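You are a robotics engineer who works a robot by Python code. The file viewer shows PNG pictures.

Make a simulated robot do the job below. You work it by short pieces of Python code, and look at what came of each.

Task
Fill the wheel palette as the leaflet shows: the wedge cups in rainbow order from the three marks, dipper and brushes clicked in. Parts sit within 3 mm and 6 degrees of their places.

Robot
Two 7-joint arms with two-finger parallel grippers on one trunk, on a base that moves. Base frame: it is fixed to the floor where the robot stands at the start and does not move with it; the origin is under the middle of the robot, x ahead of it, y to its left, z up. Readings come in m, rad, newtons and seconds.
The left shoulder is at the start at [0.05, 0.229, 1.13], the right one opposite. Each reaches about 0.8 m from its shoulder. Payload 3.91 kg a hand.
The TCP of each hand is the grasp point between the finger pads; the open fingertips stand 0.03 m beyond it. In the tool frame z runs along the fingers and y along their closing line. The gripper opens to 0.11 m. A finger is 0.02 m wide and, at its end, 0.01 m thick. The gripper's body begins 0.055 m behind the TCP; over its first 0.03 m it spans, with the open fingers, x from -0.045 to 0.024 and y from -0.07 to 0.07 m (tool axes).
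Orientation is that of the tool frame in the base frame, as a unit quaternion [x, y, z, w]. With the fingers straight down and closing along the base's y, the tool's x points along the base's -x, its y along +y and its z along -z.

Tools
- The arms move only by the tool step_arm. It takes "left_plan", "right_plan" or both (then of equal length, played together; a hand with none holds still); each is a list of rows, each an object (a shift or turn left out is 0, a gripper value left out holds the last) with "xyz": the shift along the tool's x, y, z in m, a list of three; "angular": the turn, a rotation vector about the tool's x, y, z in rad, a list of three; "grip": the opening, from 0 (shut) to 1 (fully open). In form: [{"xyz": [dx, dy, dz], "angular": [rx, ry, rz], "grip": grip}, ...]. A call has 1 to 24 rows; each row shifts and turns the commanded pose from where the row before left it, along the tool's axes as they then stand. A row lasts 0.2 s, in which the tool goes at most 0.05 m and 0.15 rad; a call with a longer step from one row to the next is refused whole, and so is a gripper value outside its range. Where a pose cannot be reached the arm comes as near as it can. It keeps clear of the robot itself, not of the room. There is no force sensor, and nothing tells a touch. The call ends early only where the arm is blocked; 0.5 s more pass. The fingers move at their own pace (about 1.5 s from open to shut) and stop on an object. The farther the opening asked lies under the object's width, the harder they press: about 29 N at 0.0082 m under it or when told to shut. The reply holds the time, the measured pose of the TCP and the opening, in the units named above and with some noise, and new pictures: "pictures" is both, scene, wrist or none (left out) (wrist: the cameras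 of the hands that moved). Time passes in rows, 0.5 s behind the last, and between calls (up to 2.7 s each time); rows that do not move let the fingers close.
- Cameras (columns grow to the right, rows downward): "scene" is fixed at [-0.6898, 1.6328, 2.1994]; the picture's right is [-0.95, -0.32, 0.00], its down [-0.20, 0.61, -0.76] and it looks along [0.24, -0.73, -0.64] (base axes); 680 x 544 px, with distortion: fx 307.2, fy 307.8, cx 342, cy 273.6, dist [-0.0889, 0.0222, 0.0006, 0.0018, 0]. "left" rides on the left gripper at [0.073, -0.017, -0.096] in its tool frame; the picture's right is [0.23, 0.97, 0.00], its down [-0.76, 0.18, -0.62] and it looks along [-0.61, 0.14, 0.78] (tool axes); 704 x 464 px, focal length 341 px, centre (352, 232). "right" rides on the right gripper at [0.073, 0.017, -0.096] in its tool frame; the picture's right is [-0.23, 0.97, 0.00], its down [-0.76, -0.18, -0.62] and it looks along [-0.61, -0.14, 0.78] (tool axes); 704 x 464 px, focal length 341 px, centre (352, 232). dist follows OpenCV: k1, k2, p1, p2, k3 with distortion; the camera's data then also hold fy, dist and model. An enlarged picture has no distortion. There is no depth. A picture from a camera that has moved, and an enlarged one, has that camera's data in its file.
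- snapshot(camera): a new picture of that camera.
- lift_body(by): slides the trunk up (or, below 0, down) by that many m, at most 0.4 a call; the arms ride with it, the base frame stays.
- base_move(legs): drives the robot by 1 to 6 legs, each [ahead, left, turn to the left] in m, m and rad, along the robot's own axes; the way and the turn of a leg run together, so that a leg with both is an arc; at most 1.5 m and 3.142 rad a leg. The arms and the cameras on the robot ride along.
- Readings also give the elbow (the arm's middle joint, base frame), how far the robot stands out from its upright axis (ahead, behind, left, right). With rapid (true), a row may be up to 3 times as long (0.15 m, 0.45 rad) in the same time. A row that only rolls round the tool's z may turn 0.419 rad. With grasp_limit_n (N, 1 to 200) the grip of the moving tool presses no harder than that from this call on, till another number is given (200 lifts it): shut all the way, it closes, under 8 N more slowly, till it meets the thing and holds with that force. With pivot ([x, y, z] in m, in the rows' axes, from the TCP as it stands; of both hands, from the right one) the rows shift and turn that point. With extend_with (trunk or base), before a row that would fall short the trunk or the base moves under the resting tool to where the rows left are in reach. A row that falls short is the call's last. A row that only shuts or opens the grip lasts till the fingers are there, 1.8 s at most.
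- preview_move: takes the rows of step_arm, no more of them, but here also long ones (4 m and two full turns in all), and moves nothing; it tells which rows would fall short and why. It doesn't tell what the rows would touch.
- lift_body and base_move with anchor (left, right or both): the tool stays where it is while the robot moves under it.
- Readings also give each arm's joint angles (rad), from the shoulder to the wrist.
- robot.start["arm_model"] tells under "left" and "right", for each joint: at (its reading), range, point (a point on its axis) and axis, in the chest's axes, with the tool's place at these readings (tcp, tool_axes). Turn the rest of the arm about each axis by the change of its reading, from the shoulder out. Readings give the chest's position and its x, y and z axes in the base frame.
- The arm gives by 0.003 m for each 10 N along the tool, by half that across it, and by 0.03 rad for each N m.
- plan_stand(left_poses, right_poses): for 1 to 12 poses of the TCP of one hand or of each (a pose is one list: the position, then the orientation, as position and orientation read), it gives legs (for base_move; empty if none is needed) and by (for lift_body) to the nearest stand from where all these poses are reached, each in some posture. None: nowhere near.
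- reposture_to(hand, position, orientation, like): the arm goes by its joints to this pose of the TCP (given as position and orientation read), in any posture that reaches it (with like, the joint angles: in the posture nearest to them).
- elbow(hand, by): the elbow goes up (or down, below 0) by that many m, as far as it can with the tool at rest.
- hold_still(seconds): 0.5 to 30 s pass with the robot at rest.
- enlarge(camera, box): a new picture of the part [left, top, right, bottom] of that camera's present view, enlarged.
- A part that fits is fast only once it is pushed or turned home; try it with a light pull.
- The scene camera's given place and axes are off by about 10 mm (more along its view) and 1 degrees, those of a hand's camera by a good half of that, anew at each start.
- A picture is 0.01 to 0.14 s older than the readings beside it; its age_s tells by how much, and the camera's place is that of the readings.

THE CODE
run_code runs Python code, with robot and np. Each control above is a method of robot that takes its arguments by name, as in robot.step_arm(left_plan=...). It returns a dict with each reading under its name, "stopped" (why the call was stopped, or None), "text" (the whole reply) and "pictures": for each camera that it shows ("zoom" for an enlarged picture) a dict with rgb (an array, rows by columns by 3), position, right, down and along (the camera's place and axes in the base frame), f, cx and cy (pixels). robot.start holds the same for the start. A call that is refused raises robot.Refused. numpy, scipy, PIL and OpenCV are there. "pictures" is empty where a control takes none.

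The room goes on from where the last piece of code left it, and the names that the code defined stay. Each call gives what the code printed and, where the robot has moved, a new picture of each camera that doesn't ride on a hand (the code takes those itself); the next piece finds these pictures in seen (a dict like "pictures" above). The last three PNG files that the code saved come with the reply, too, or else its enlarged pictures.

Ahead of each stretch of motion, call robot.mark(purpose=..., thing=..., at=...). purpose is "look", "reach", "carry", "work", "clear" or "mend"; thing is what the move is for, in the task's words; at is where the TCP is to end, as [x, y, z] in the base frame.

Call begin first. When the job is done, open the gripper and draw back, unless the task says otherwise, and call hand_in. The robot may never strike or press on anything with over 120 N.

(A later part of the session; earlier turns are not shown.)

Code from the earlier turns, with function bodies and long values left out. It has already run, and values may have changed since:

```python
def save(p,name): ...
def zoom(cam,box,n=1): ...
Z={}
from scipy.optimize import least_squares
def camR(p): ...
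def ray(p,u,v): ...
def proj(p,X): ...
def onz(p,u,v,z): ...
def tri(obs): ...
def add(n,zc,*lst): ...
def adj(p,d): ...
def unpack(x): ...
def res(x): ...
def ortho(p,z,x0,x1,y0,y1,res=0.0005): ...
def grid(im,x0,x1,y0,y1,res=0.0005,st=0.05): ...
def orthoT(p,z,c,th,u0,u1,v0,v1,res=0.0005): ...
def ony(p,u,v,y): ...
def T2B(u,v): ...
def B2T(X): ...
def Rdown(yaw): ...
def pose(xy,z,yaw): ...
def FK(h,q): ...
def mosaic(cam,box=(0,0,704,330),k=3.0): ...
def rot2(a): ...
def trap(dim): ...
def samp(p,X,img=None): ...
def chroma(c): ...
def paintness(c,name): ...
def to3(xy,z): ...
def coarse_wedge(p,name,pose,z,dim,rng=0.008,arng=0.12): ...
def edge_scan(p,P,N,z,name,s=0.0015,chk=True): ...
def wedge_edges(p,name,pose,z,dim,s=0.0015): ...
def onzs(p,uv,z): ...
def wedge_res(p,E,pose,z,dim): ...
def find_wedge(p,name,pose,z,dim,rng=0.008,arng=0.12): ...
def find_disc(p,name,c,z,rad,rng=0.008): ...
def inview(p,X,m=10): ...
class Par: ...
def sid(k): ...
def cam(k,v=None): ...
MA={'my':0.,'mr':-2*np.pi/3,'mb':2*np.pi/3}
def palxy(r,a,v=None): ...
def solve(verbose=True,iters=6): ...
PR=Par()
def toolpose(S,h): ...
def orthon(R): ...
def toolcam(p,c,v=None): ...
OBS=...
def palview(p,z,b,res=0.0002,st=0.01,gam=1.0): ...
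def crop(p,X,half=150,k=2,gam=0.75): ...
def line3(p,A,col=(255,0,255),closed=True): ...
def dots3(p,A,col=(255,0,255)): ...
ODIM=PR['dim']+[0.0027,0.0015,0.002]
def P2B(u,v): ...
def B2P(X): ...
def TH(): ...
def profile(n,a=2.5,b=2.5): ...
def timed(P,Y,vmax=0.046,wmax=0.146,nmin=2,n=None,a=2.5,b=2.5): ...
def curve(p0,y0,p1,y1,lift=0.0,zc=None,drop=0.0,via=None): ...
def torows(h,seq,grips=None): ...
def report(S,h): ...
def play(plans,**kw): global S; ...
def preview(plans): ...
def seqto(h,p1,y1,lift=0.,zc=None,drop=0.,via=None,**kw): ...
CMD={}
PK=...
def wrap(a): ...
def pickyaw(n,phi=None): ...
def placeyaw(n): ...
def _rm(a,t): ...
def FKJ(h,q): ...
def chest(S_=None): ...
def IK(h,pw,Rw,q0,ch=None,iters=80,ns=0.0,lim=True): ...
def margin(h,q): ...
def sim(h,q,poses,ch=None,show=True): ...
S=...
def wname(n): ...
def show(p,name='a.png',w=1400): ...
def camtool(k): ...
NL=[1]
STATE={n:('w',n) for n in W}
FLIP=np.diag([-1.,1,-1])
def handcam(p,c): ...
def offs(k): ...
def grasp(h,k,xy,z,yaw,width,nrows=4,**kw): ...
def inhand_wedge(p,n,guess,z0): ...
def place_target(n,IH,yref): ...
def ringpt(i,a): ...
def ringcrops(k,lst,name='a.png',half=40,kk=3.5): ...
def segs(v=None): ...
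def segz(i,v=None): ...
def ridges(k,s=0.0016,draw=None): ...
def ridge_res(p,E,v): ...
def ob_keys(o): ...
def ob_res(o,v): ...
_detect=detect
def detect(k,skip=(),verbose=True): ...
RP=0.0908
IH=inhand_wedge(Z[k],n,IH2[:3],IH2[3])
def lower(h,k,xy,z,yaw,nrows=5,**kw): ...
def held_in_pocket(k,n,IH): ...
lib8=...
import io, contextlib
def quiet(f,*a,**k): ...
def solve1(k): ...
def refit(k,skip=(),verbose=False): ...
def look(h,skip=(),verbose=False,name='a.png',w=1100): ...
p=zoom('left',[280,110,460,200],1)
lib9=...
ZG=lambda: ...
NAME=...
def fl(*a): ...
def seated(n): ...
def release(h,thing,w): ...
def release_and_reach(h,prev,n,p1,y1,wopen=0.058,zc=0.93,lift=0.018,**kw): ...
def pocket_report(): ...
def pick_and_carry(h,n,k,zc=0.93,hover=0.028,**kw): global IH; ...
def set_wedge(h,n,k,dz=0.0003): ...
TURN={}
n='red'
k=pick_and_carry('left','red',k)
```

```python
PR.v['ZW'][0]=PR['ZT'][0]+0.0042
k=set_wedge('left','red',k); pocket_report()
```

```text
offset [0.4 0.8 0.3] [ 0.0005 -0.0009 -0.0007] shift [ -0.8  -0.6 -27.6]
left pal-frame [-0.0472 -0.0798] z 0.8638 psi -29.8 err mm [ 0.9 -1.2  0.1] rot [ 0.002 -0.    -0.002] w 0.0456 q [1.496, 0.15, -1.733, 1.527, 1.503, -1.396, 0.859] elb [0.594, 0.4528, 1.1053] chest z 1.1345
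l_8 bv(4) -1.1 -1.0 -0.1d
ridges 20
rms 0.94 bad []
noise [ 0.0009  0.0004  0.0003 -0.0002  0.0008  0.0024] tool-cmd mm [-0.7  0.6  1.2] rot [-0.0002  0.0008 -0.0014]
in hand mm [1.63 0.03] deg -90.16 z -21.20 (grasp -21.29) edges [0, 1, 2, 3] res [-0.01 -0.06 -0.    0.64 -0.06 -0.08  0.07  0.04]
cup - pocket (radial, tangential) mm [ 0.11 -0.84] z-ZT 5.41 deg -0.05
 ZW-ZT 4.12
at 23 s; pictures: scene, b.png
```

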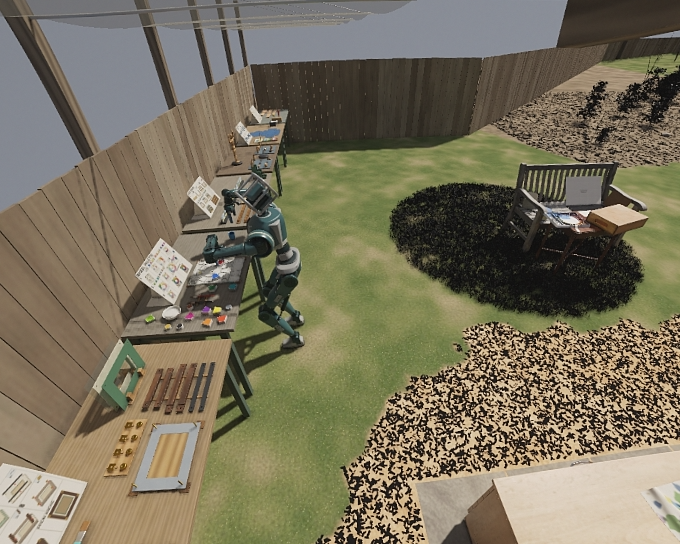

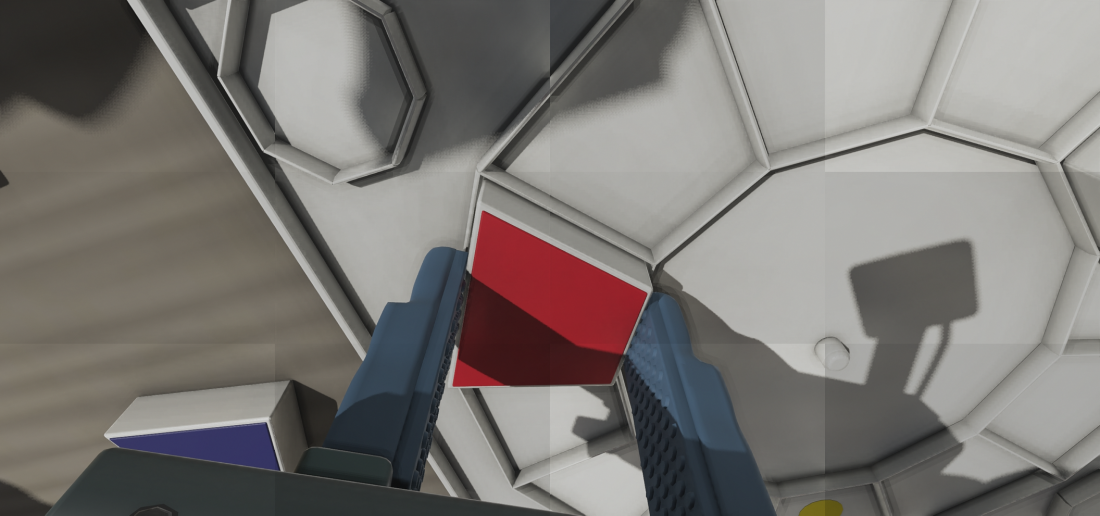

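```python
def outline(n):
    ty,key=STATE[n]
    if ty in('w','W'):
        q=PR[key][:2]+trap(ODIM)@rot2(PR[key][2]).T; return np.vstack([np.linspace(q[i],q[(i+1)%4],40) for i in range(4)])
    if ty in('p','P'): a=np.linspace(0,2*np.pi,80); return PR[key]+0.018*np.c_[np.cos(a),np.sin(a)]
def clearance(n,xy,y,w,thick=0.012):
    best=(1,None)
    for m in STATE:
        if m==n or STATE[m][0] not in('w','W','p','P'): continue
        L=(outline(m)-xy)@rot2(y); dx=np.maximum(np.abs(L[:,0])-0.01,0); dy=np.maximum(np.abs(np.abs(L[:,1])-(w+thick)/2)-thick/2,0); d=np.hypot(dx,dy).min()
        if d<best[0]: best=(round(float(d),4),m)
    return best
for n in ['yellow','ro','orange','violet','rv','green','teal']: print(n,clearance(n,PR[n][:2],pickyaw(n),0.056))
n='yellow'
release_and_reach('left','red',n,np.r_[PR[n][:2],ZG()+0.03],pickyaw(n),wopen=0.056); seated('red')
k=look('left')
```

```text
yellow (0.0052, 'violet')
ro (0.0271, 'yellow')
orange (0.0271, 'yellow')
violet (0.0073, 'yellow')
rv (0.0423, 'violet')
green (0.0509, 'blue')
teal (0.0766, 'green')
rows 15
every row is in reach
left pal-frame [-0.1319  0.4193] z 0.8882 psi -91.3 err mm [ 1.9  2.1 -0.9] rot [-0.002  0.001 -0.001] w 0.0559 q [1.517, 1.588, -1.703, 1.894, 1.517, -1.395, -1.293] elb [0.2111, 0.595, 1.1332] chest z 1.1363
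l_9 yellow(8) -0.3 -0.5 -0.2d; violet(6) -0.2 -0.5 -0.1d; rv(6) 0.1 -0.7 0.3d; grey(62) -0.3 -0.2; sienna(69) -0.3 -0.6
ridges 0
rms 0.94 bad []
noise [ 0.0002 -0.0001  0.0001 -0.0002 -0.0008  0.0011] tool-cmd mm [ 1.7  2.5 -0.3] rot [-0.0041 -0.0001 -0.0006]
at 27 s; pictures: scene, a.png
```

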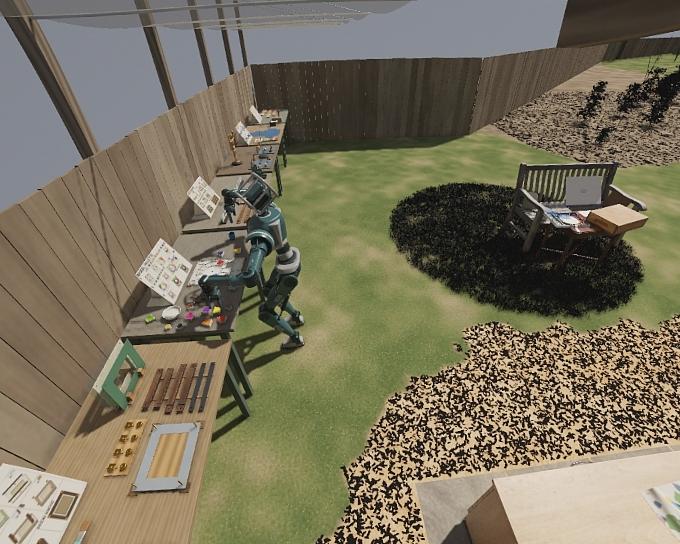

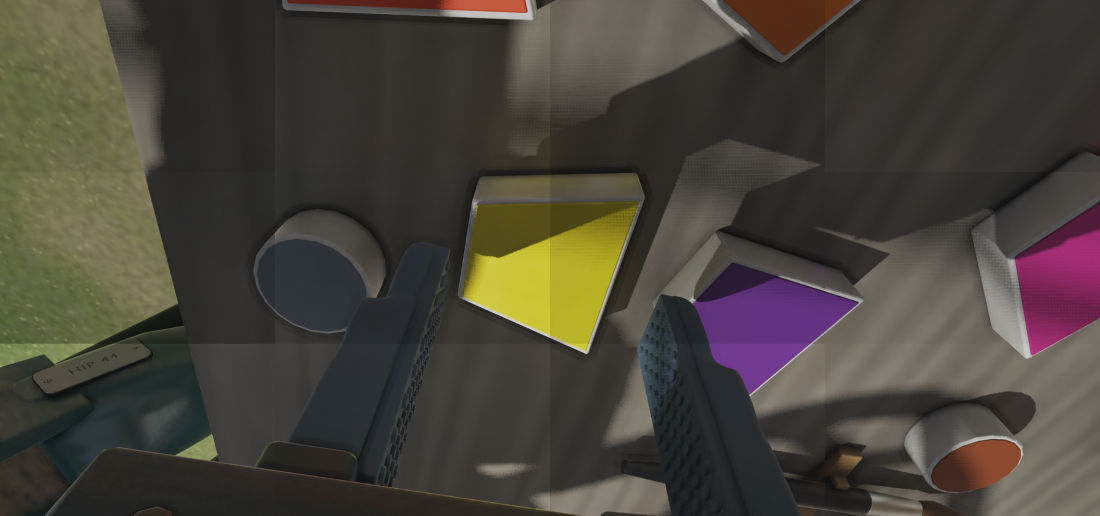

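```python
_offs=offs
GAIN=[0.5]
def offs(k):
    o,r=_offs(k); return o*GAIN[0]+np.array([0,0,0.0003]),r*GAIN[0]
k=pick_and_carry('left','yellow',k); pocket_report()
```

```text
left pal-frame [-0.135   0.4183] z 0.8590 psi -91.4 err mm [ 0.2  1.1 -0. ] rot [-0.002  0.001 -0.001] w 0.0459 q [1.457, 1.576, -1.742, 1.885, 1.485, -1.3, -1.283] elb [0.2153, 0.5941, 1.1295] chest z 1.1363
in hand mm [0.15 0.04] deg 89.96 z -20.43 (grasp -20.80) edges [0, 1, 2, 3] res [-0.04  0.01  0.01  0.03  0.01 -0.06  0.04  0.01]
rows 13
every row is in reach
left pal-frame [ 0.0912 -0.0012] z 0.8910 psi -90.0 err mm [ 0.9 -1.1  0.2] rot [0.001 0.002 0.   ] w 0.0458 q [1.496, 0.159, -1.616, 1.007, 1.539, -1.484, -0.726] elb [0.5928, 0.4579, 1.106] chest z 1.133
l_10 red(4) -0.3 -1.8 0.2d
ridges 19
rms 0.96 bad []
noise [ 0.0005 -0.0008 -0.0003  0.0001  0.0008 -0.0014] tool-cmd mm [-1.2  0.6  0.4] rot [0.0015 0.0016 0.0002]
in hand mm [0.02 0.  ] deg 89.93 z -20.25 (grasp -20.43) edges [0, 1, 2, 3] res [-0.01  0.02 -0.    0.01 -0.    0.    0.03 -0.02]
   red [-0.15 -0.55] 0.07 deg; ZW-ZT 4.19
at 32 s; pictures: scene, a.png
```

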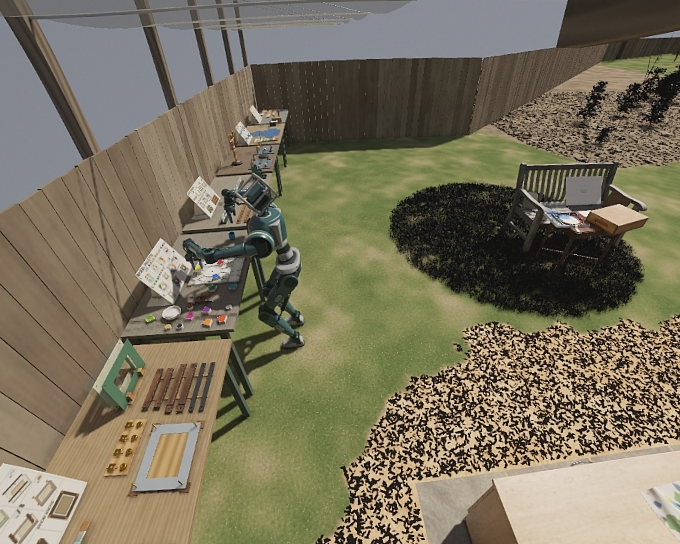

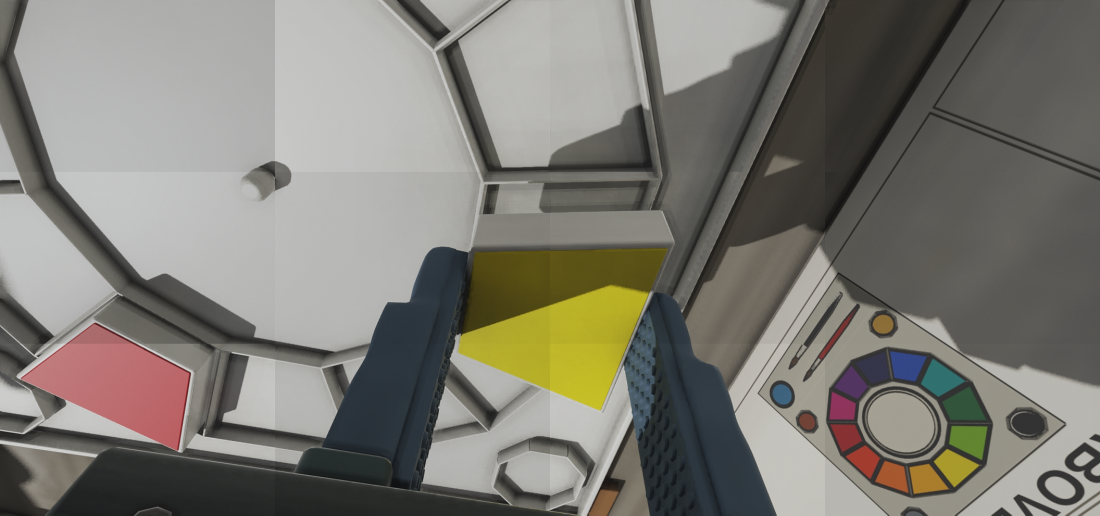

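```python
k=set_wedge('left','yellow',k,dz=0.0); pocket_report()
```

```text
offset [-0.6  0.3  0.5] [0.0007 0.0008 0.0001] shift [  0.5  -0.7 -28.4]
left pal-frame [0.092  0.0001] z 0.8630 psi -89.9 err mm [0.5 0.9 0.6] rot [ 0.001  0.002 -0.   ] w 0.0458 q [1.447, 0.14, -1.627, 0.969, 1.51, -1.443, -0.74] elb [0.5934, 0.452, 1.0956] chest z 1.133
l_11 
ridges 7
rms 0.96 bad []
noise [-0.0009 -0.0001  0.0009 -0.0003 -0.0003  0.0001] tool-cmd mm [ 0.9 -0.6 -0.1] rot [0.0014 0.0028 0.0007]
in hand mm [0.17 0.06] deg 89.94 z -20.48 (grasp -20.25) edges [0, 1, 2, 3] res [-0.03  0.    0.01  0.02 -0.02 -0.03  0.04 -0.  ]
cup - pocket (radial, tangential) mm [ 0.69 -1.58] z-ZT 3.46 deg 0.03
   red [-0.05 -0.55] 0.07 deg; ZW-ZT 4.10
at 33 s; pictures: scene, b.png
```

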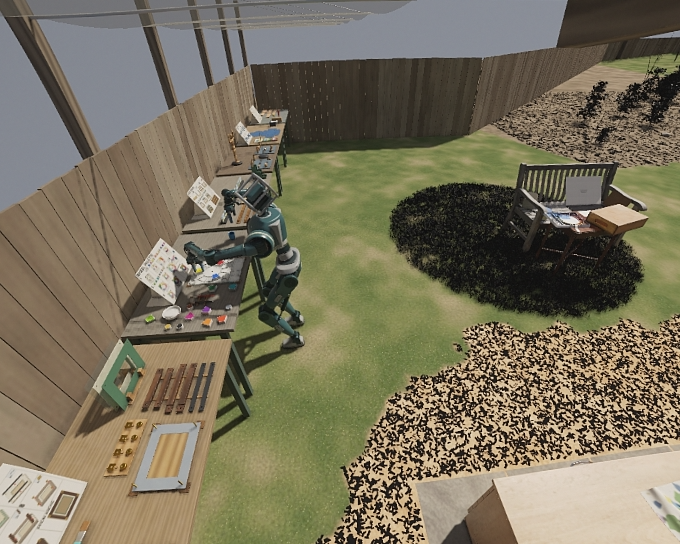

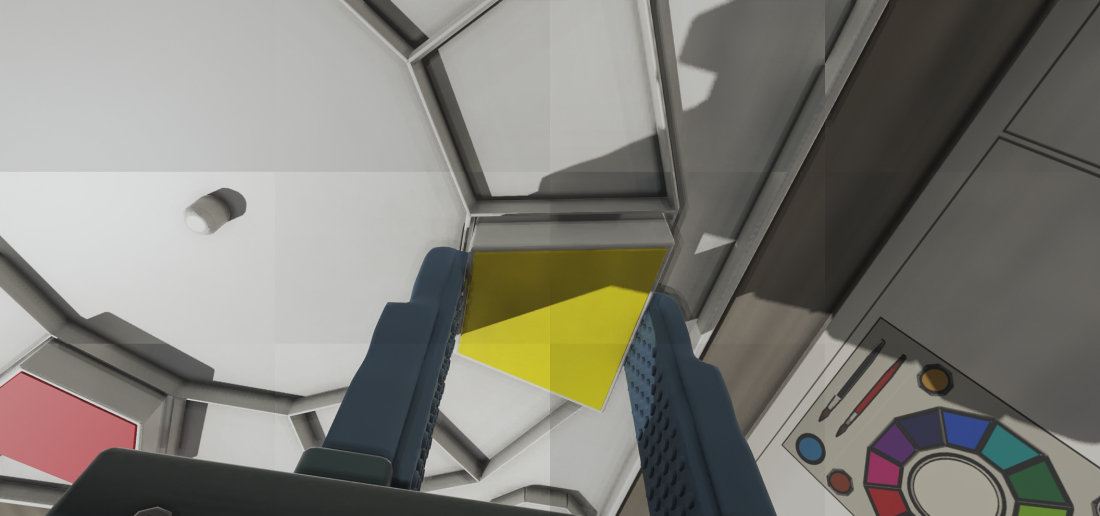

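```python
n='ro'
release_and_reach('left','yellow',n,np.r_[PR[n][:2],ZG()+0.03],pickyaw(n)); seated('yellow')
k=look('left')
```

```text
rows 16
every row is in reach
left pal-frame [-0.1797  0.4981] z 0.8891 psi 10.1 err mm [ 1.2  0.1 -0. ] rot [ 0.004 -0.001  0.002] w 0.0577 q [1.438, 1.772, -1.62, 1.806, 1.552, -1.389, 0.206] elb [0.1586, 0.5719, 1.1334] chest z 1.1298
l_12 ro(8) 0.1 -0.0 0.0d; orange(8) -0.1 -0.2 0.0d; violet(8) -0.3 -0.0 0.1d; grey(42) 0.0 -0.1
ridges 0
rms 0.95 bad []
noise [ 0.0001 -0.0001 -0.0001  0.0008  0.0004  0.    ] tool-cmd mm [ 1.1 -0.1  1.5] rot [0.0025 0.0001 0.0019]
at 37 s; pictures: scene, a.png
```

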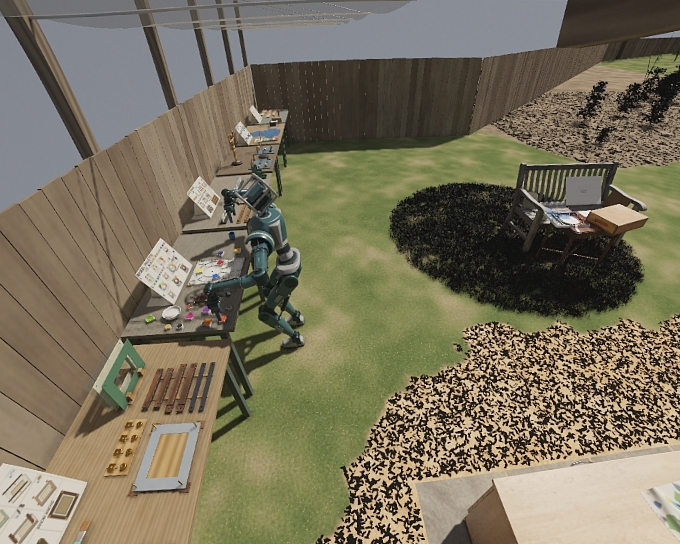

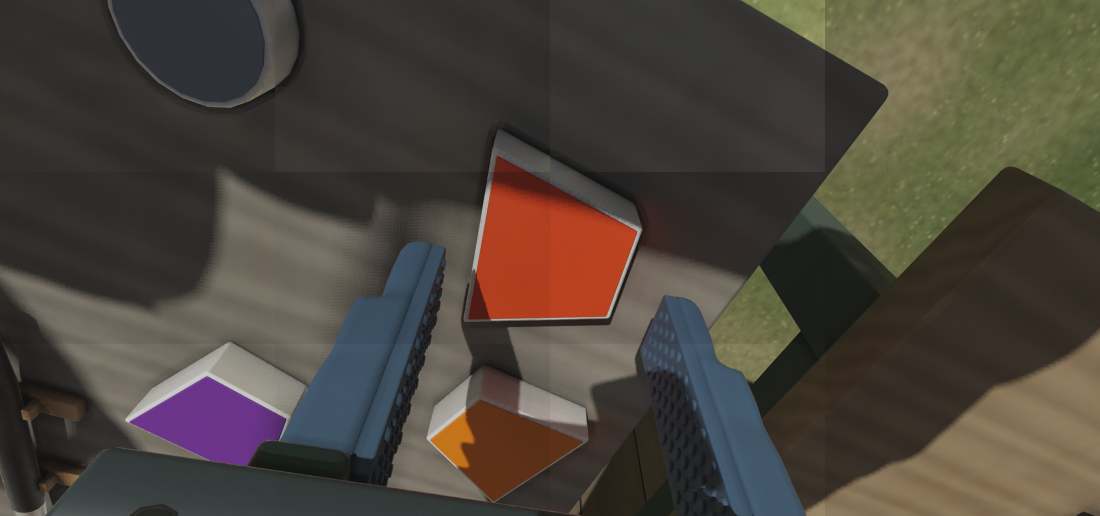

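```python
k=pick_and_carry('left','ro',k,zc=0.94); pocket_report()
```

```text
left pal-frame [-0.1802  0.5   ] z 0.8582 psi 10.1 err mm [0.5 1.6 0.1] rot [ 0.004 -0.001  0.003] w 0.046 q [1.391, 1.756, -1.665, 1.789, 1.541, -1.297, 0.206] elb [0.1652, 0.5746, 1.1263] chest z 1.1249
in hand mm [0.07 0.1 ] deg -89.97 z -19.98 (grasp -20.80) edges [0, 1, 2, 3] res [-0.   -0.03  0.03  0.04 -0.06 -0.01  0.03  0.04]
rows 17
every row is in reach
left pal-frame [ 0.0009 -0.0914] z 0.8915 psi -0.0 err mm [ 1.1 -0.   1.1] rot [-0.002  0.002  0.002] w 0.0459 q [1.45, 0.072, -1.548, 1.293, 1.454, -1.552, 1.213] elb [0.605, 0.4336, 1.089] chest z 1.1256
l_13 red(8) 1.1 -0.2 -0.2d; bv(8) 1.5 -0.9 0.1d
ridges 24
rms 0.95 bad []
noise [ 0.0007 -0.0009  0.0004  0.0005 -0.0012  0.0006] tool-cmd mm [0.6 0.5 1.3] rot [-0.001   0.0012  0.002 ]
in hand mm [0.06 0.04] deg -89.89 z -19.95 (grasp -19.98) edges [0, 1, 2, 3] res [-0.05  0.02  0.46 -0.07 -0.07  0.01  0.01  0.04]
   red [-0.05 -0.57] 0.01 deg; ZW-ZT 4.09
at 43 s; pictures: scene, a.png
```

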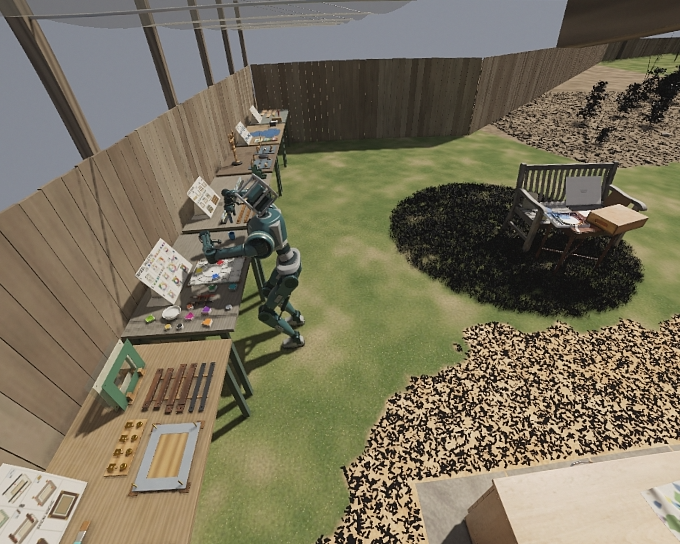

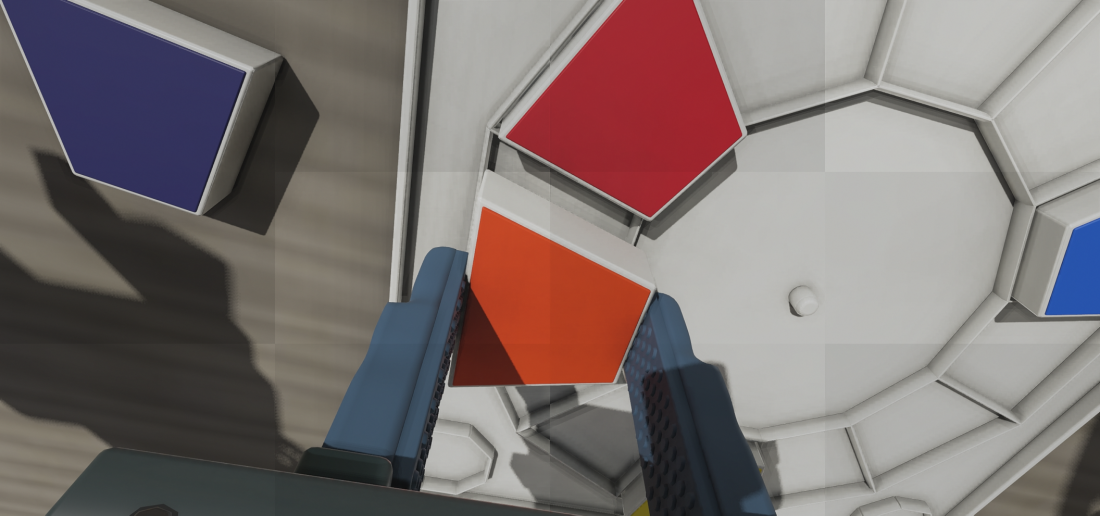

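```python
def held_in_pocket(k,n,IH):
    IH3=inhand_wedge(Z[k],n,IH[:3],IH[3]); t,R=camtool(k); Rm=R.as_matrix()@FLIP; X=t+Rm@np.r_[IH3[:2],IH3[3]]; a=TH()+np.radians(PK[n])
    e=rot2(a).T@(X[:2]-palxy(RP,np.radians(PK[n])))*1e3; dz=(X[2]-PR['ZT'][0])*1e3
    print('cup - pocket (radial, tangential) mm',e.round(2),'z-ZT %.2f'%dz,'deg %.2f'%np.degrees(wrap(np.arctan2(Rm[1,0],Rm[0,0])+IH3[2]-a)))
    return np.abs(e).max()<2 and dz<6.0
def set_wedge(h,n,k,dz=0.0):
    xy,y=place_target(n,IH,CMD[h]['y']); lower(h,k,xy,PR['ZW'][0]-IH[3]+dz,y)
    k=look(h,name='b.png',w=900); ok=held_in_pocket(k,n,IH)
    if not ok: raise RuntimeError('not seated?')
    return k
k=set_wedge('left','ro',k)
n='orange'
release_and_reach('left','ro',n,np.r_[PR[n][:2],ZG()+0.03],pickyaw(n)); seated('ro')
k=look('left',w=900)
```

```text
offset [0.3 0.3 0.9] [-0.0005  0.0006  0.001 ] shift [ -0.2  -0.2 -29. ]
left pal-frame [-0.0005 -0.0919] z 0.8622 psi -0.2 err mm [ 0.3 -0.9  0.8] rot [-0.002 -0.     0.004] w 0.0459 q [1.422, 0.068, -1.597, 1.279, 1.44, -1.492, 1.211] elb [0.6026, 0.4296, 1.0785] chest z 1.1244
l_14 red(8) 0.1 -0.7 -0.1d; bv(6) -0.3 -0.5 -0.1d
ridges 14
rms 0.95 bad []
noise [ 0.0004  0.0005 -0.0001 -0.0005 -0.0012  0.0011] tool-cmd mm [0.  0.1 1.2] rot [-0.0011  0.0011  0.0043]
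in hand mm [0.11 0.07] deg -89.92 z -20.01 (grasp -19.95) edges [0, 1, 2, 3] res [-0.03 -0.01  0.09 -0.01 -0.08 -0.01  0.02  0.04]
cup - pocket (radial, tangential) mm [-0.05 -0.28] z-ZT 4.28 deg 0.16
rows 17
every row is in reach
left pal-frame [-0.0961  0.5124] z 0.8897 psi -21.3 err mm [-0.5  0.1  0.6] rot [-0.002 -0.002  0.004] w 0.0577 q [1.375, 1.504, -1.497, 1.487, 1.573, -1.447, -0.396] elb [0.2351, 0.6027, 1.1169] chest z 1.1236
l_15 orange(8) -0.6 -1.3 -0.4d; violet(6) -0.7 -1.1 0.1d
ridges 0
rms 0.98 bad []
noise [ 0.0006  0.0006  0.0004 -0.0006 -0.0004  0.0009] tool-cmd mm [-1.6  1.1  0.2] rot [-0.0048 -0.0023  0.0012]
at 49 s; pictures: scene, b.png, a.png
```

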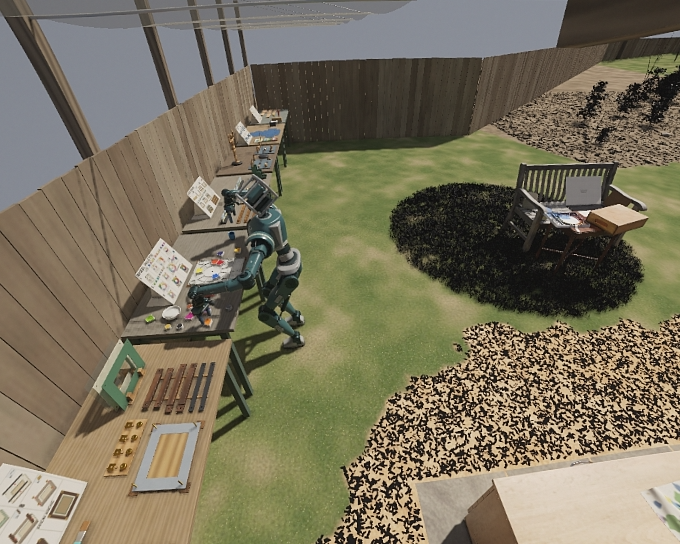

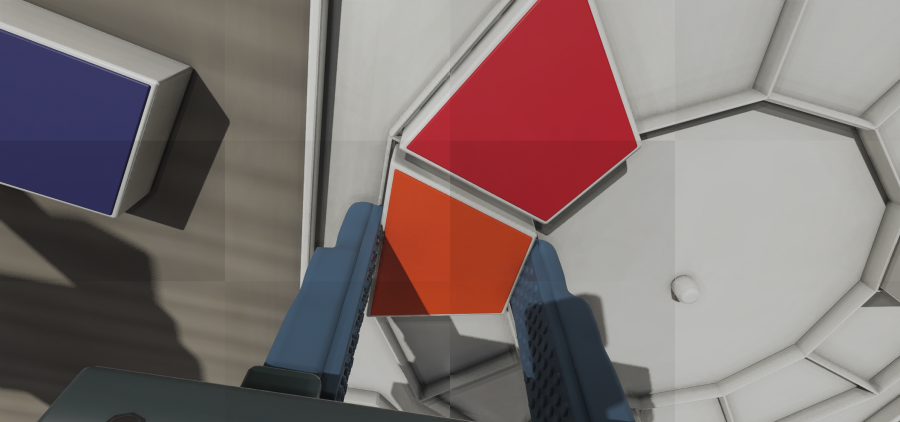

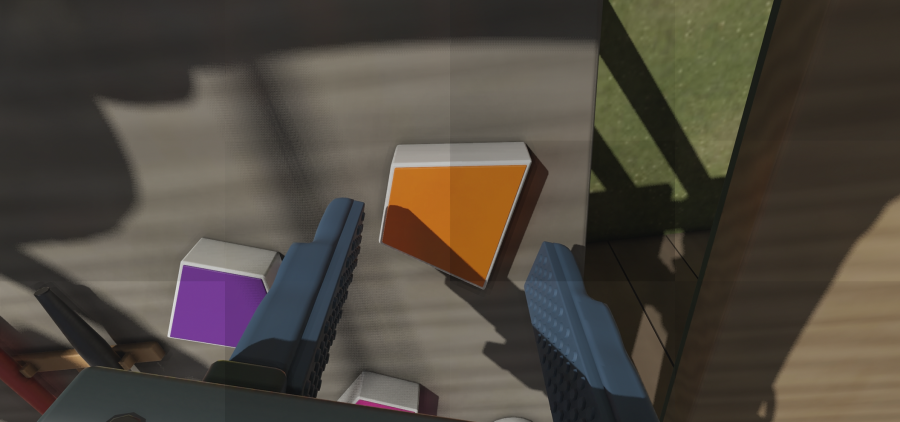

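```python
k=pick_and_carry('left','orange',k,zc=0.94); pocket_report()
```

```text
left pal-frame [-0.0954  0.512 ] z 0.8589 psi -21.4 err mm [-0.6  0.6  0.2] rot [-0.002 -0.002  0.005] w 0.0458 q [1.316, 1.485, -1.529, 1.471, 1.574, -1.358, -0.393] elb [0.2389, 0.6075, 1.1098] chest z 1.1236
in hand mm [0.01 0.  ] deg 89.93 z -20.03 (grasp -20.80) edges [0, 1, 2, 3] res [-0.03 -0.01  0.03  0.05  0.   -0.1   0.03  0.05]
rows 18
every row is in reach
left pal-frame [ 0.0432 -0.0775] z 0.8922 psi -149.9 err mm [-2.5  0.1  1.7] rot [-0.003  0.001  0.001] w 0.0457 q [1.442, 0.04, -1.524, 1.1, 1.44, -1.548, -1.566] elb [0.6059, 0.4221, 1.0902] chest z 1.1296
l_16 
ridges 17
rms 0.99 bad []
noise [ 0.0009 -0.0005 -0.0009 -0.     -0.0004  0.0005] tool-cmd mm [-2.   0.9  1.8] rot [-0.0029  0.0018  0.0016]
in hand mm [-0.01  0.06] deg 89.92 z -20.03 (grasp -20.03) edges [0, 1] res [ 0.01 -0.01 -0.01  0.01]
   red [-0.07 -0.55] -0.00 deg; ZW-ZT 4.06
at 54 s; pictures: scene, a.png
```

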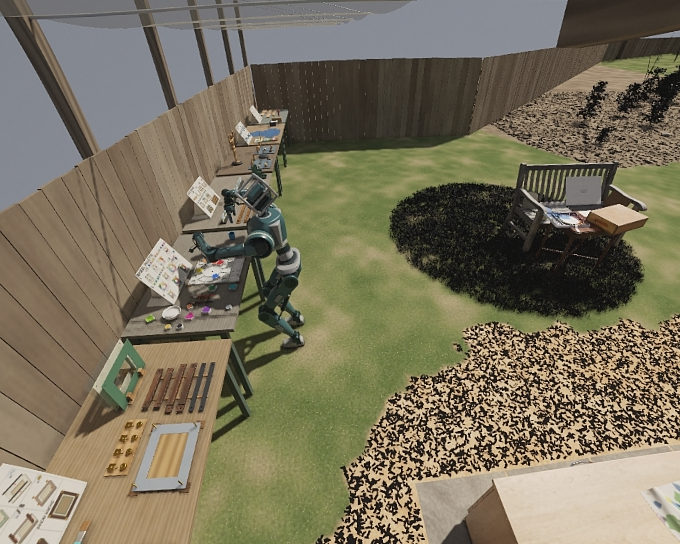

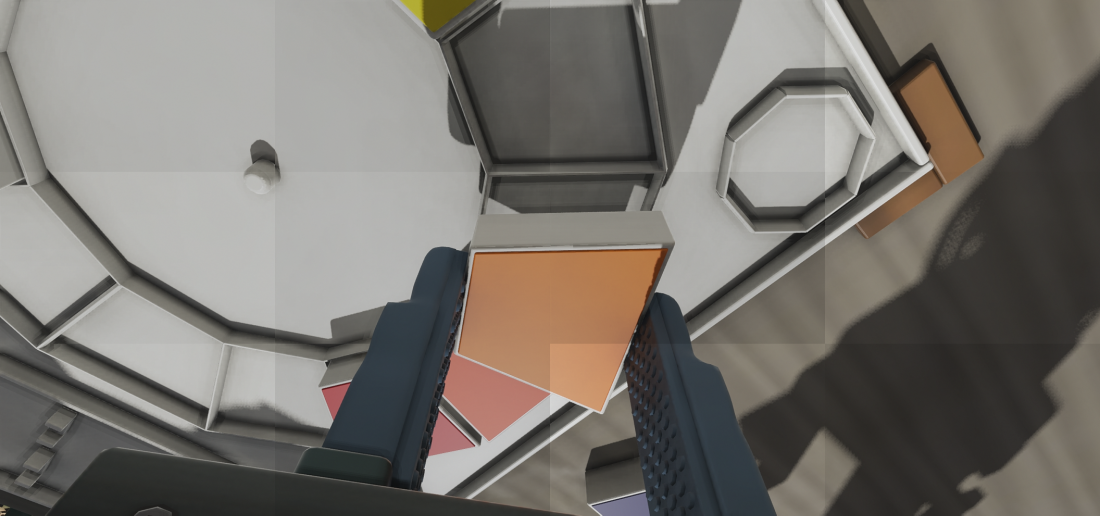

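```python
k=set_wedge('left','orange',k)
seq=[(CMD['left']['p']+[0,0,0.04],CMD['left']['y'])]
for n in ['yo','bv']:
    seq+=[(np.r_[PR[n][:2],0.9],pickyaw(n)),(np.r_[PR[n][:2],0.857],pickyaw(n)),(np.r_[PR[n][:2],0.9],pickyaw(n)),(np.r_[palxy(.091,np.radians(PK[n])),0.9],placeyaw(n)),(np.r_[palxy(.091,np.radians(PK[n])),0.861],placeyaw(n)),(np.r_[palxy(.091,np.radians(PK[n])),0.9],placeyaw(n))]
    print(n,B2P(PR[n]),np.degrees(pickyaw(n)-TH()),np.degrees(placeyaw(n)-TH()))
preview({'left':(seq,)})
```

```text
offset [-1.   0.4  1.2] [-0.0015  0.0009  0.0008] shift [  0.6  -0.5 -29. ]
left pal-frame [ 0.0455 -0.0788] z 0.8624 psi -150.0 err mm [-0.7  0.3  1. ] rot [-0.005 -0.003 -0.003] w 0.0457 q [1.407, 0.028, -1.571, 1.068, 1.431, -1.485, -1.581] elb [0.6103, 0.4182, 1.0813] chest z 1.1298
l_17 
ridges 14
rms 0.99 bad []
noise [ 0.0003  0.     -0.0002  0.0011  0.0001  0.0008] tool-cmd mm [-1.6  0.8  1.2] rot [-0.004  -0.0009 -0.0026]
in hand mm [-0.12 -0.01] deg 89.93 z -19.80 (grasp -20.03) edges [0, 1, 2] res [ 0.01 -0.   -0.01  0.01  0.    0.  ]
cup - pocket (radial, tangential) mm [-0.67  0.01] z-ZT 4.23 deg -0.19
yo [-0.1492 -0.2331] -86.90654509855582 59.99999999999997
bv [-0.0146 -0.2056] 81.47231176345599 60.00000000000001
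every row is in reach
at 56 s; pictures: scene, b.png
```

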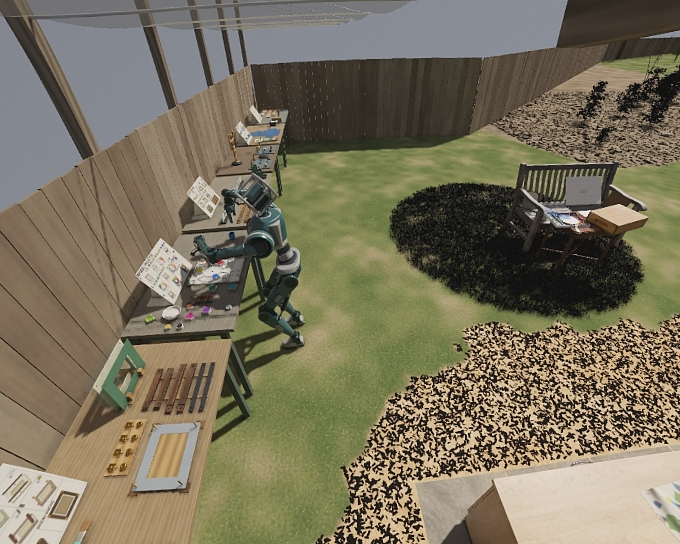

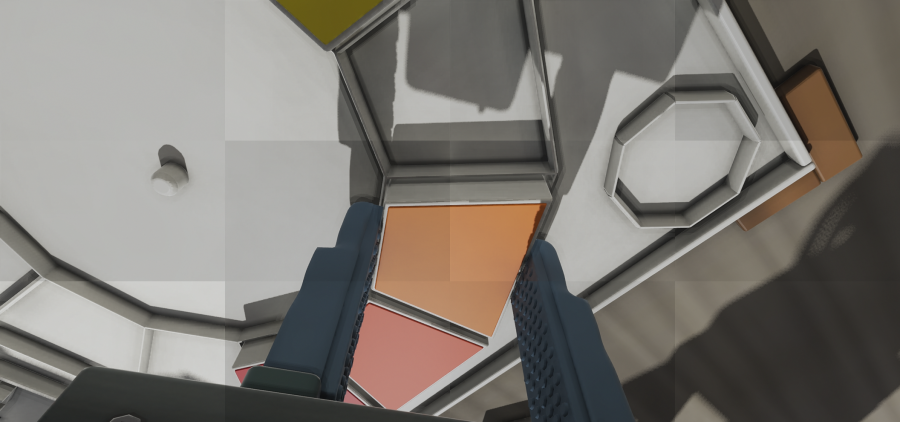

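```python
n='yo'
release_and_reach('left','orange',n,np.r_[PR[n][:2],ZG()+0.03],pickyaw(n)); seated('orange')
k=look('left',w=900)
```

```text
rows 12
every row is in reach
left pal-frame [-0.151  -0.2327] z 0.8889 psi -86.9 err mm [-1.8 -0.3 -0.5] rot [ 0.005 -0.003  0.001] w 0.0578 q [1.386, -0.305, -1.578, 1.36, 1.384, -1.583, 0.143] elb [0.6298, 0.319, 1.0776] chest z 1.1337
l_18 bv(8) -0.0 -0.7 -0.1d; yo(8) 0.6 -0.7 -0.1d
ridges 0
rms 0.98 bad []
noise [ 0.0002 -0.0002 -0.0004 -0.0008 -0.0001 -0.0003] tool-cmd mm [-2.2  1.  -0.7] rot [ 0.0037 -0.0015  0.0014]
at 59 s; pictures: scene, a.png
```

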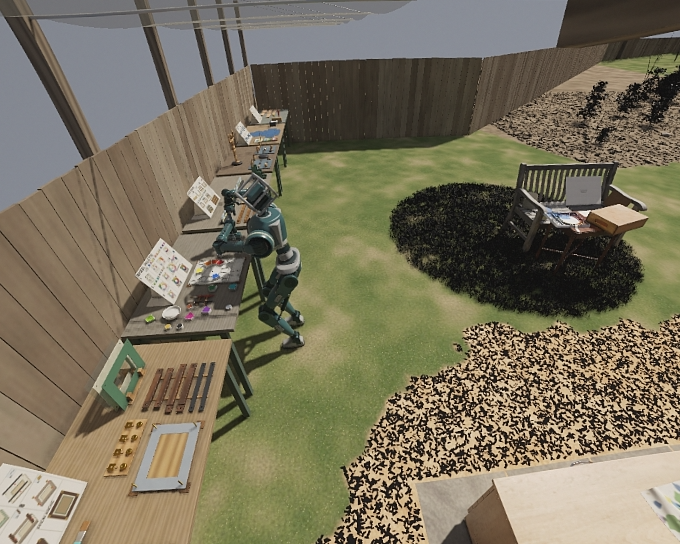

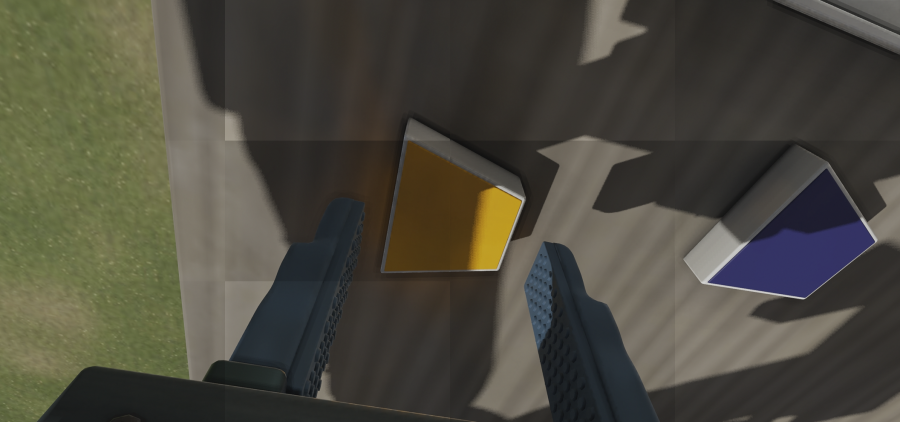

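```python
k=pick_and_carry('left','yo',k,zc=0.93); pocket_report()
```

```text
left pal-frame [-0.1476 -0.2342] z 0.8606 psi -87.0 err mm [0.4 0.2 1.2] rot [ 0.003 -0.002 -0.   ] w 0.0459 q [1.339, -0.312, -1.621, 1.323, 1.347, -1.541, 0.119] elb [0.6282, 0.3151, 1.0664] chest z 1.1337
in hand mm [ 0.   -0.02] deg -89.92 z -21.74 (grasp -20.80) edges [0, 1, 2, 3] res [-0.07 -0.04  0.09  0.04 -0.11 -0.09  0.06  0.06]
rows 20
every row is in reach
left pal-frame [ 0.0798 -0.0445] z 0.8920 psi 59.9 err mm [ 0.7  1.3 -0.3] rot [ 0.001 -0.001 -0.001] w 0.0458 q [1.372, 0.049, -1.375, 0.97, 1.3, -1.609, 1.934] elb [0.6034, 0.4267, 1.0757] chest z 1.1343
l_19 blue(8) -1.6 0.2 -0.4d; red(6) -1.7 -0.4 -0.3d; yellow(6) -0.4 -0.5 0.0d; ro(6) -2.3 -0.9 -0.1d; orange(8) -1.6 -0.7 -0.3d
ridges 20
rms 0.97 bad []
noise [-0.0008 -0.      0.001   0.0014 -0.0022  0.0033] tool-cmd mm [-0.5  1.   0.2] rot [ 0.0016 -0.0008  0.0005]
in hand mm [ 0.03 -0.  ] deg -89.95 z -21.81 (grasp -21.74) edges [0, 1, 2, 3] res [-0.06 -0.02  0.08  0.04 -0.08 -0.08  0.06  0.06]
   blue [-0.59 -0.48] -0.07 deg;   red [-0.08 -0.6 ] 0.02 deg;   yellow [ 0.37 -0.37] 0.28 deg;   ro [ 0.02 -0.54] -0.03 deg;   orange [-0.5  -0.31] -0.04 deg; ZW-ZT 4.19
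at 65 s; pictures: scene, a.png
```

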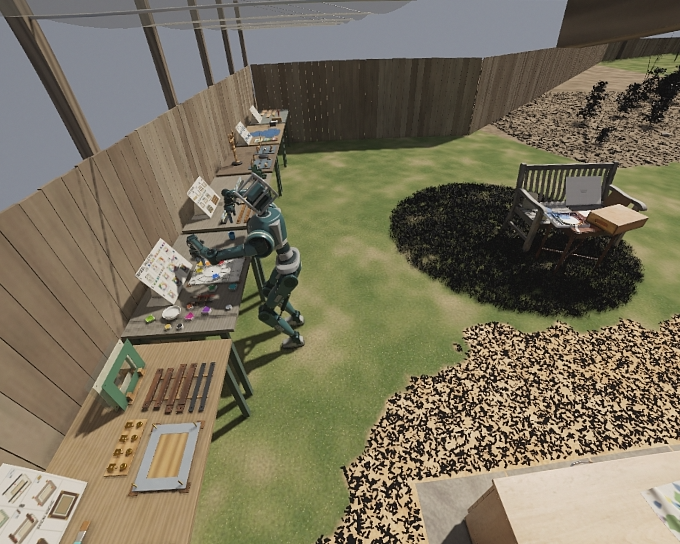

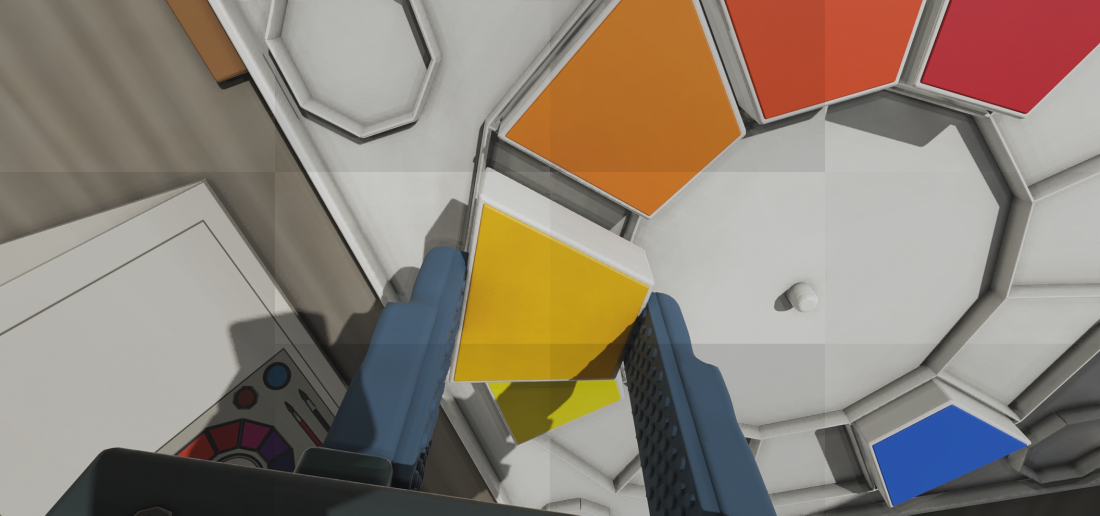

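```python
k=set_wedge('left','yo',k)
n='bv'
release_and_reach('left','yo',n,np.r_[PR[n][:2],ZG()+0.03],pickyaw(n),zc=0.92); seated('yo')
k=look('left',w=900)
```

```text
offset [-0.2  0.5  0.4] [ 0.0008 -0.0004  0.0002] shift [  0.2  -0.7 -28.2]
left pal-frame [ 0.0791 -0.0464] z 0.8642 psi 59.9 err mm [ 0.6 -0.2  0. ] rot [ 0.003 -0.003 -0.001] w 0.0458 q [1.328, 0.035, -1.389, 0.944, 1.271, -1.564, 1.923] elb [0.6036, 0.4179, 1.0645] chest z 1.1343
l_20 blue(4) 0.0 1.6 -0.2d; yellow(8) 0.6 1.1 -0.2d; ro(6) -0.1 1.0 -0.0d; orange(8) 0.3 0.9 -0.2d
ridges 13
rms 0.96 bad []
noise [ 0.0004 -0.0008  0.0001  0.001  -0.0008  0.0022] tool-cmd mm [-0.2 -0.   1.4] rot [ 0.0033 -0.0017 -0.0005]
in hand mm [ 0.06 -0.01] deg -89.95 z -21.85 (grasp -21.81) edges [0, 1, 2, 3] res [-0.06 -0.03  0.08  0.06 -0.12 -0.07  0.07  0.07]
cup - pocket (radial, tangential) mm [ 0.13 -0.51] z-ZT 5.13 deg -0.04
rows 8
every row is in reach
left pal-frame [-0.0144 -0.2078] z 0.8888 psi 81.4 err mm [ 1.1 -1.9 -0.6] rot [ 0.002  0.003 -0.002] w 0.0579 q [1.332, -0.328, -1.375, 0.885, 1.222, -1.635, 2.588] elb [0.6268, 0.3108, 1.0702] chest z 1.1317
l_21 red(4) -0.1 -0.8 -0.3d; ro(6) -0.0 -1.0 -0.2d; bv(8) 0.2 -0.2 -0.1d
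ridges 8
rms 0.98 bad []
noise [ 0.0004  0.0001  0.0003  0.0012  0.0033 -0.0008] tool-cmd mm [-1.3 -1.3  0.5] rot [ 0.0052  0.001  -0.0075]
at 68 s; pictures: scene, b.png, a.png
```

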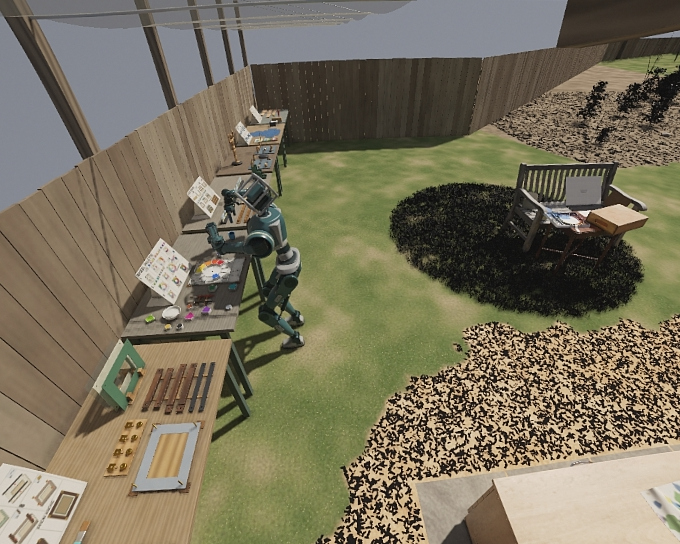

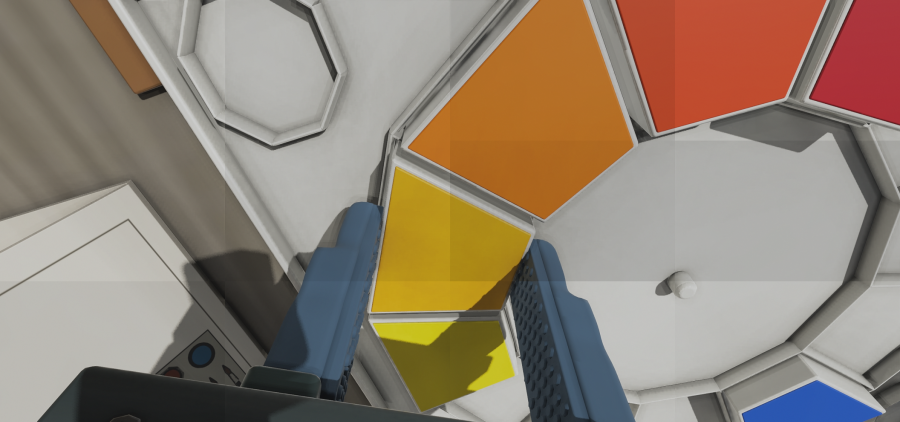

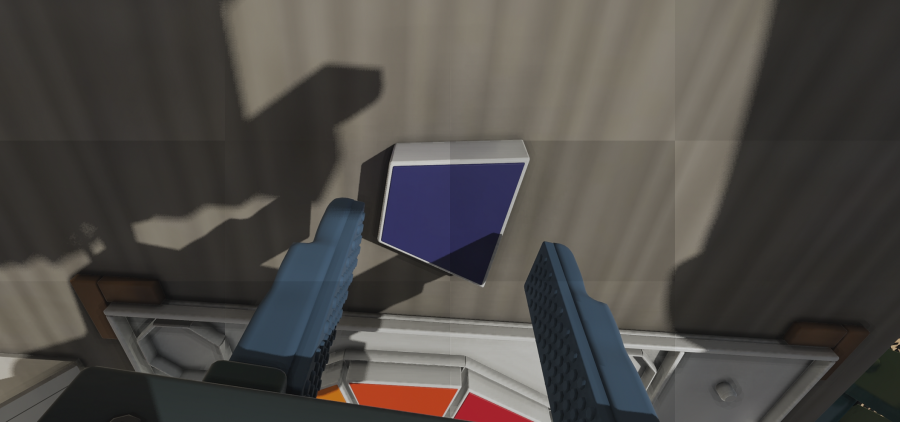

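```python
def zk(h,box,k):
    p=zoom(h,box,2); key=k+'z%d'%len(Z); Z[key]=p; p['cam']=h; return key
kpeg1=zk('left',[520,260,640,340],k); save(Z[kpeg1],'b.png')
k=pick_and_carry('left','bv',k,zc=0.93); pocket_report()
```

```text
left pal-frame [-0.0161 -0.2063] z 0.8580 psi 81.6 err mm [-1.7 -1.9 -0.9] rot [0.001 0.002 0.004] w 0.0459 q [1.297, -0.328, -1.428, 0.857, 1.223, -1.574, 2.585] elb [0.622, 0.3108, 1.0574] chest z 1.1295
in hand mm [-0.16  0.02] deg 90.07 z -20.76 (grasp -20.80) edges [0, 1, 2, 3] res [-0.04  0.01  0.04  0.01 -0.03 -0.04  0.04  0.01]
rows 9
every row is in reach
left pal-frame [-0.0802  0.0461] z 0.8905 psi 59.9 err mm [-1.8 -0.2 -0.9] rot [ 0.004 -0.002 -0.001] w 0.0458 q [1.236, 0.564, -1.358, 1.941, 1.312, -1.7, 2.365] elb [0.5017, 0.5484, 1.047] chest z 1.1335
l_22 blue(4) 1.7 0.6 -0.1d; yellow(4) 1.9 -0.1 -0.2d; teal(6) 2.2 0.6 0.1d
ridges 8
rms 0.99 bad []
noise [ 0.001  -0.     -0.0001 -0.001  -0.0032  0.0011] tool-cmd mm [-1.6 -0.5 -0.3] rot [ 0.0038 -0.0014 -0.0005]
in hand mm [-0.17  0.01] deg 90.06 z -20.79 (grasp -20.76) edges [0, 1, 2, 3] res [-0.04  0.    0.04  0.01 -0.03 -0.03  0.04  0.01]
   blue [-0.53 -0.56] -0.09 deg;   red [-0.07 -0.63] -0.06 deg;   yellow [ 0.39 -0.43] 0.20 deg;   ro [ 0.06 -0.59] -0.28 deg;   orange [-0.48 -0.28] -0.05 deg; ZW-ZT 4.06
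at 72 s; pictures: scene, b.png, a.png
```

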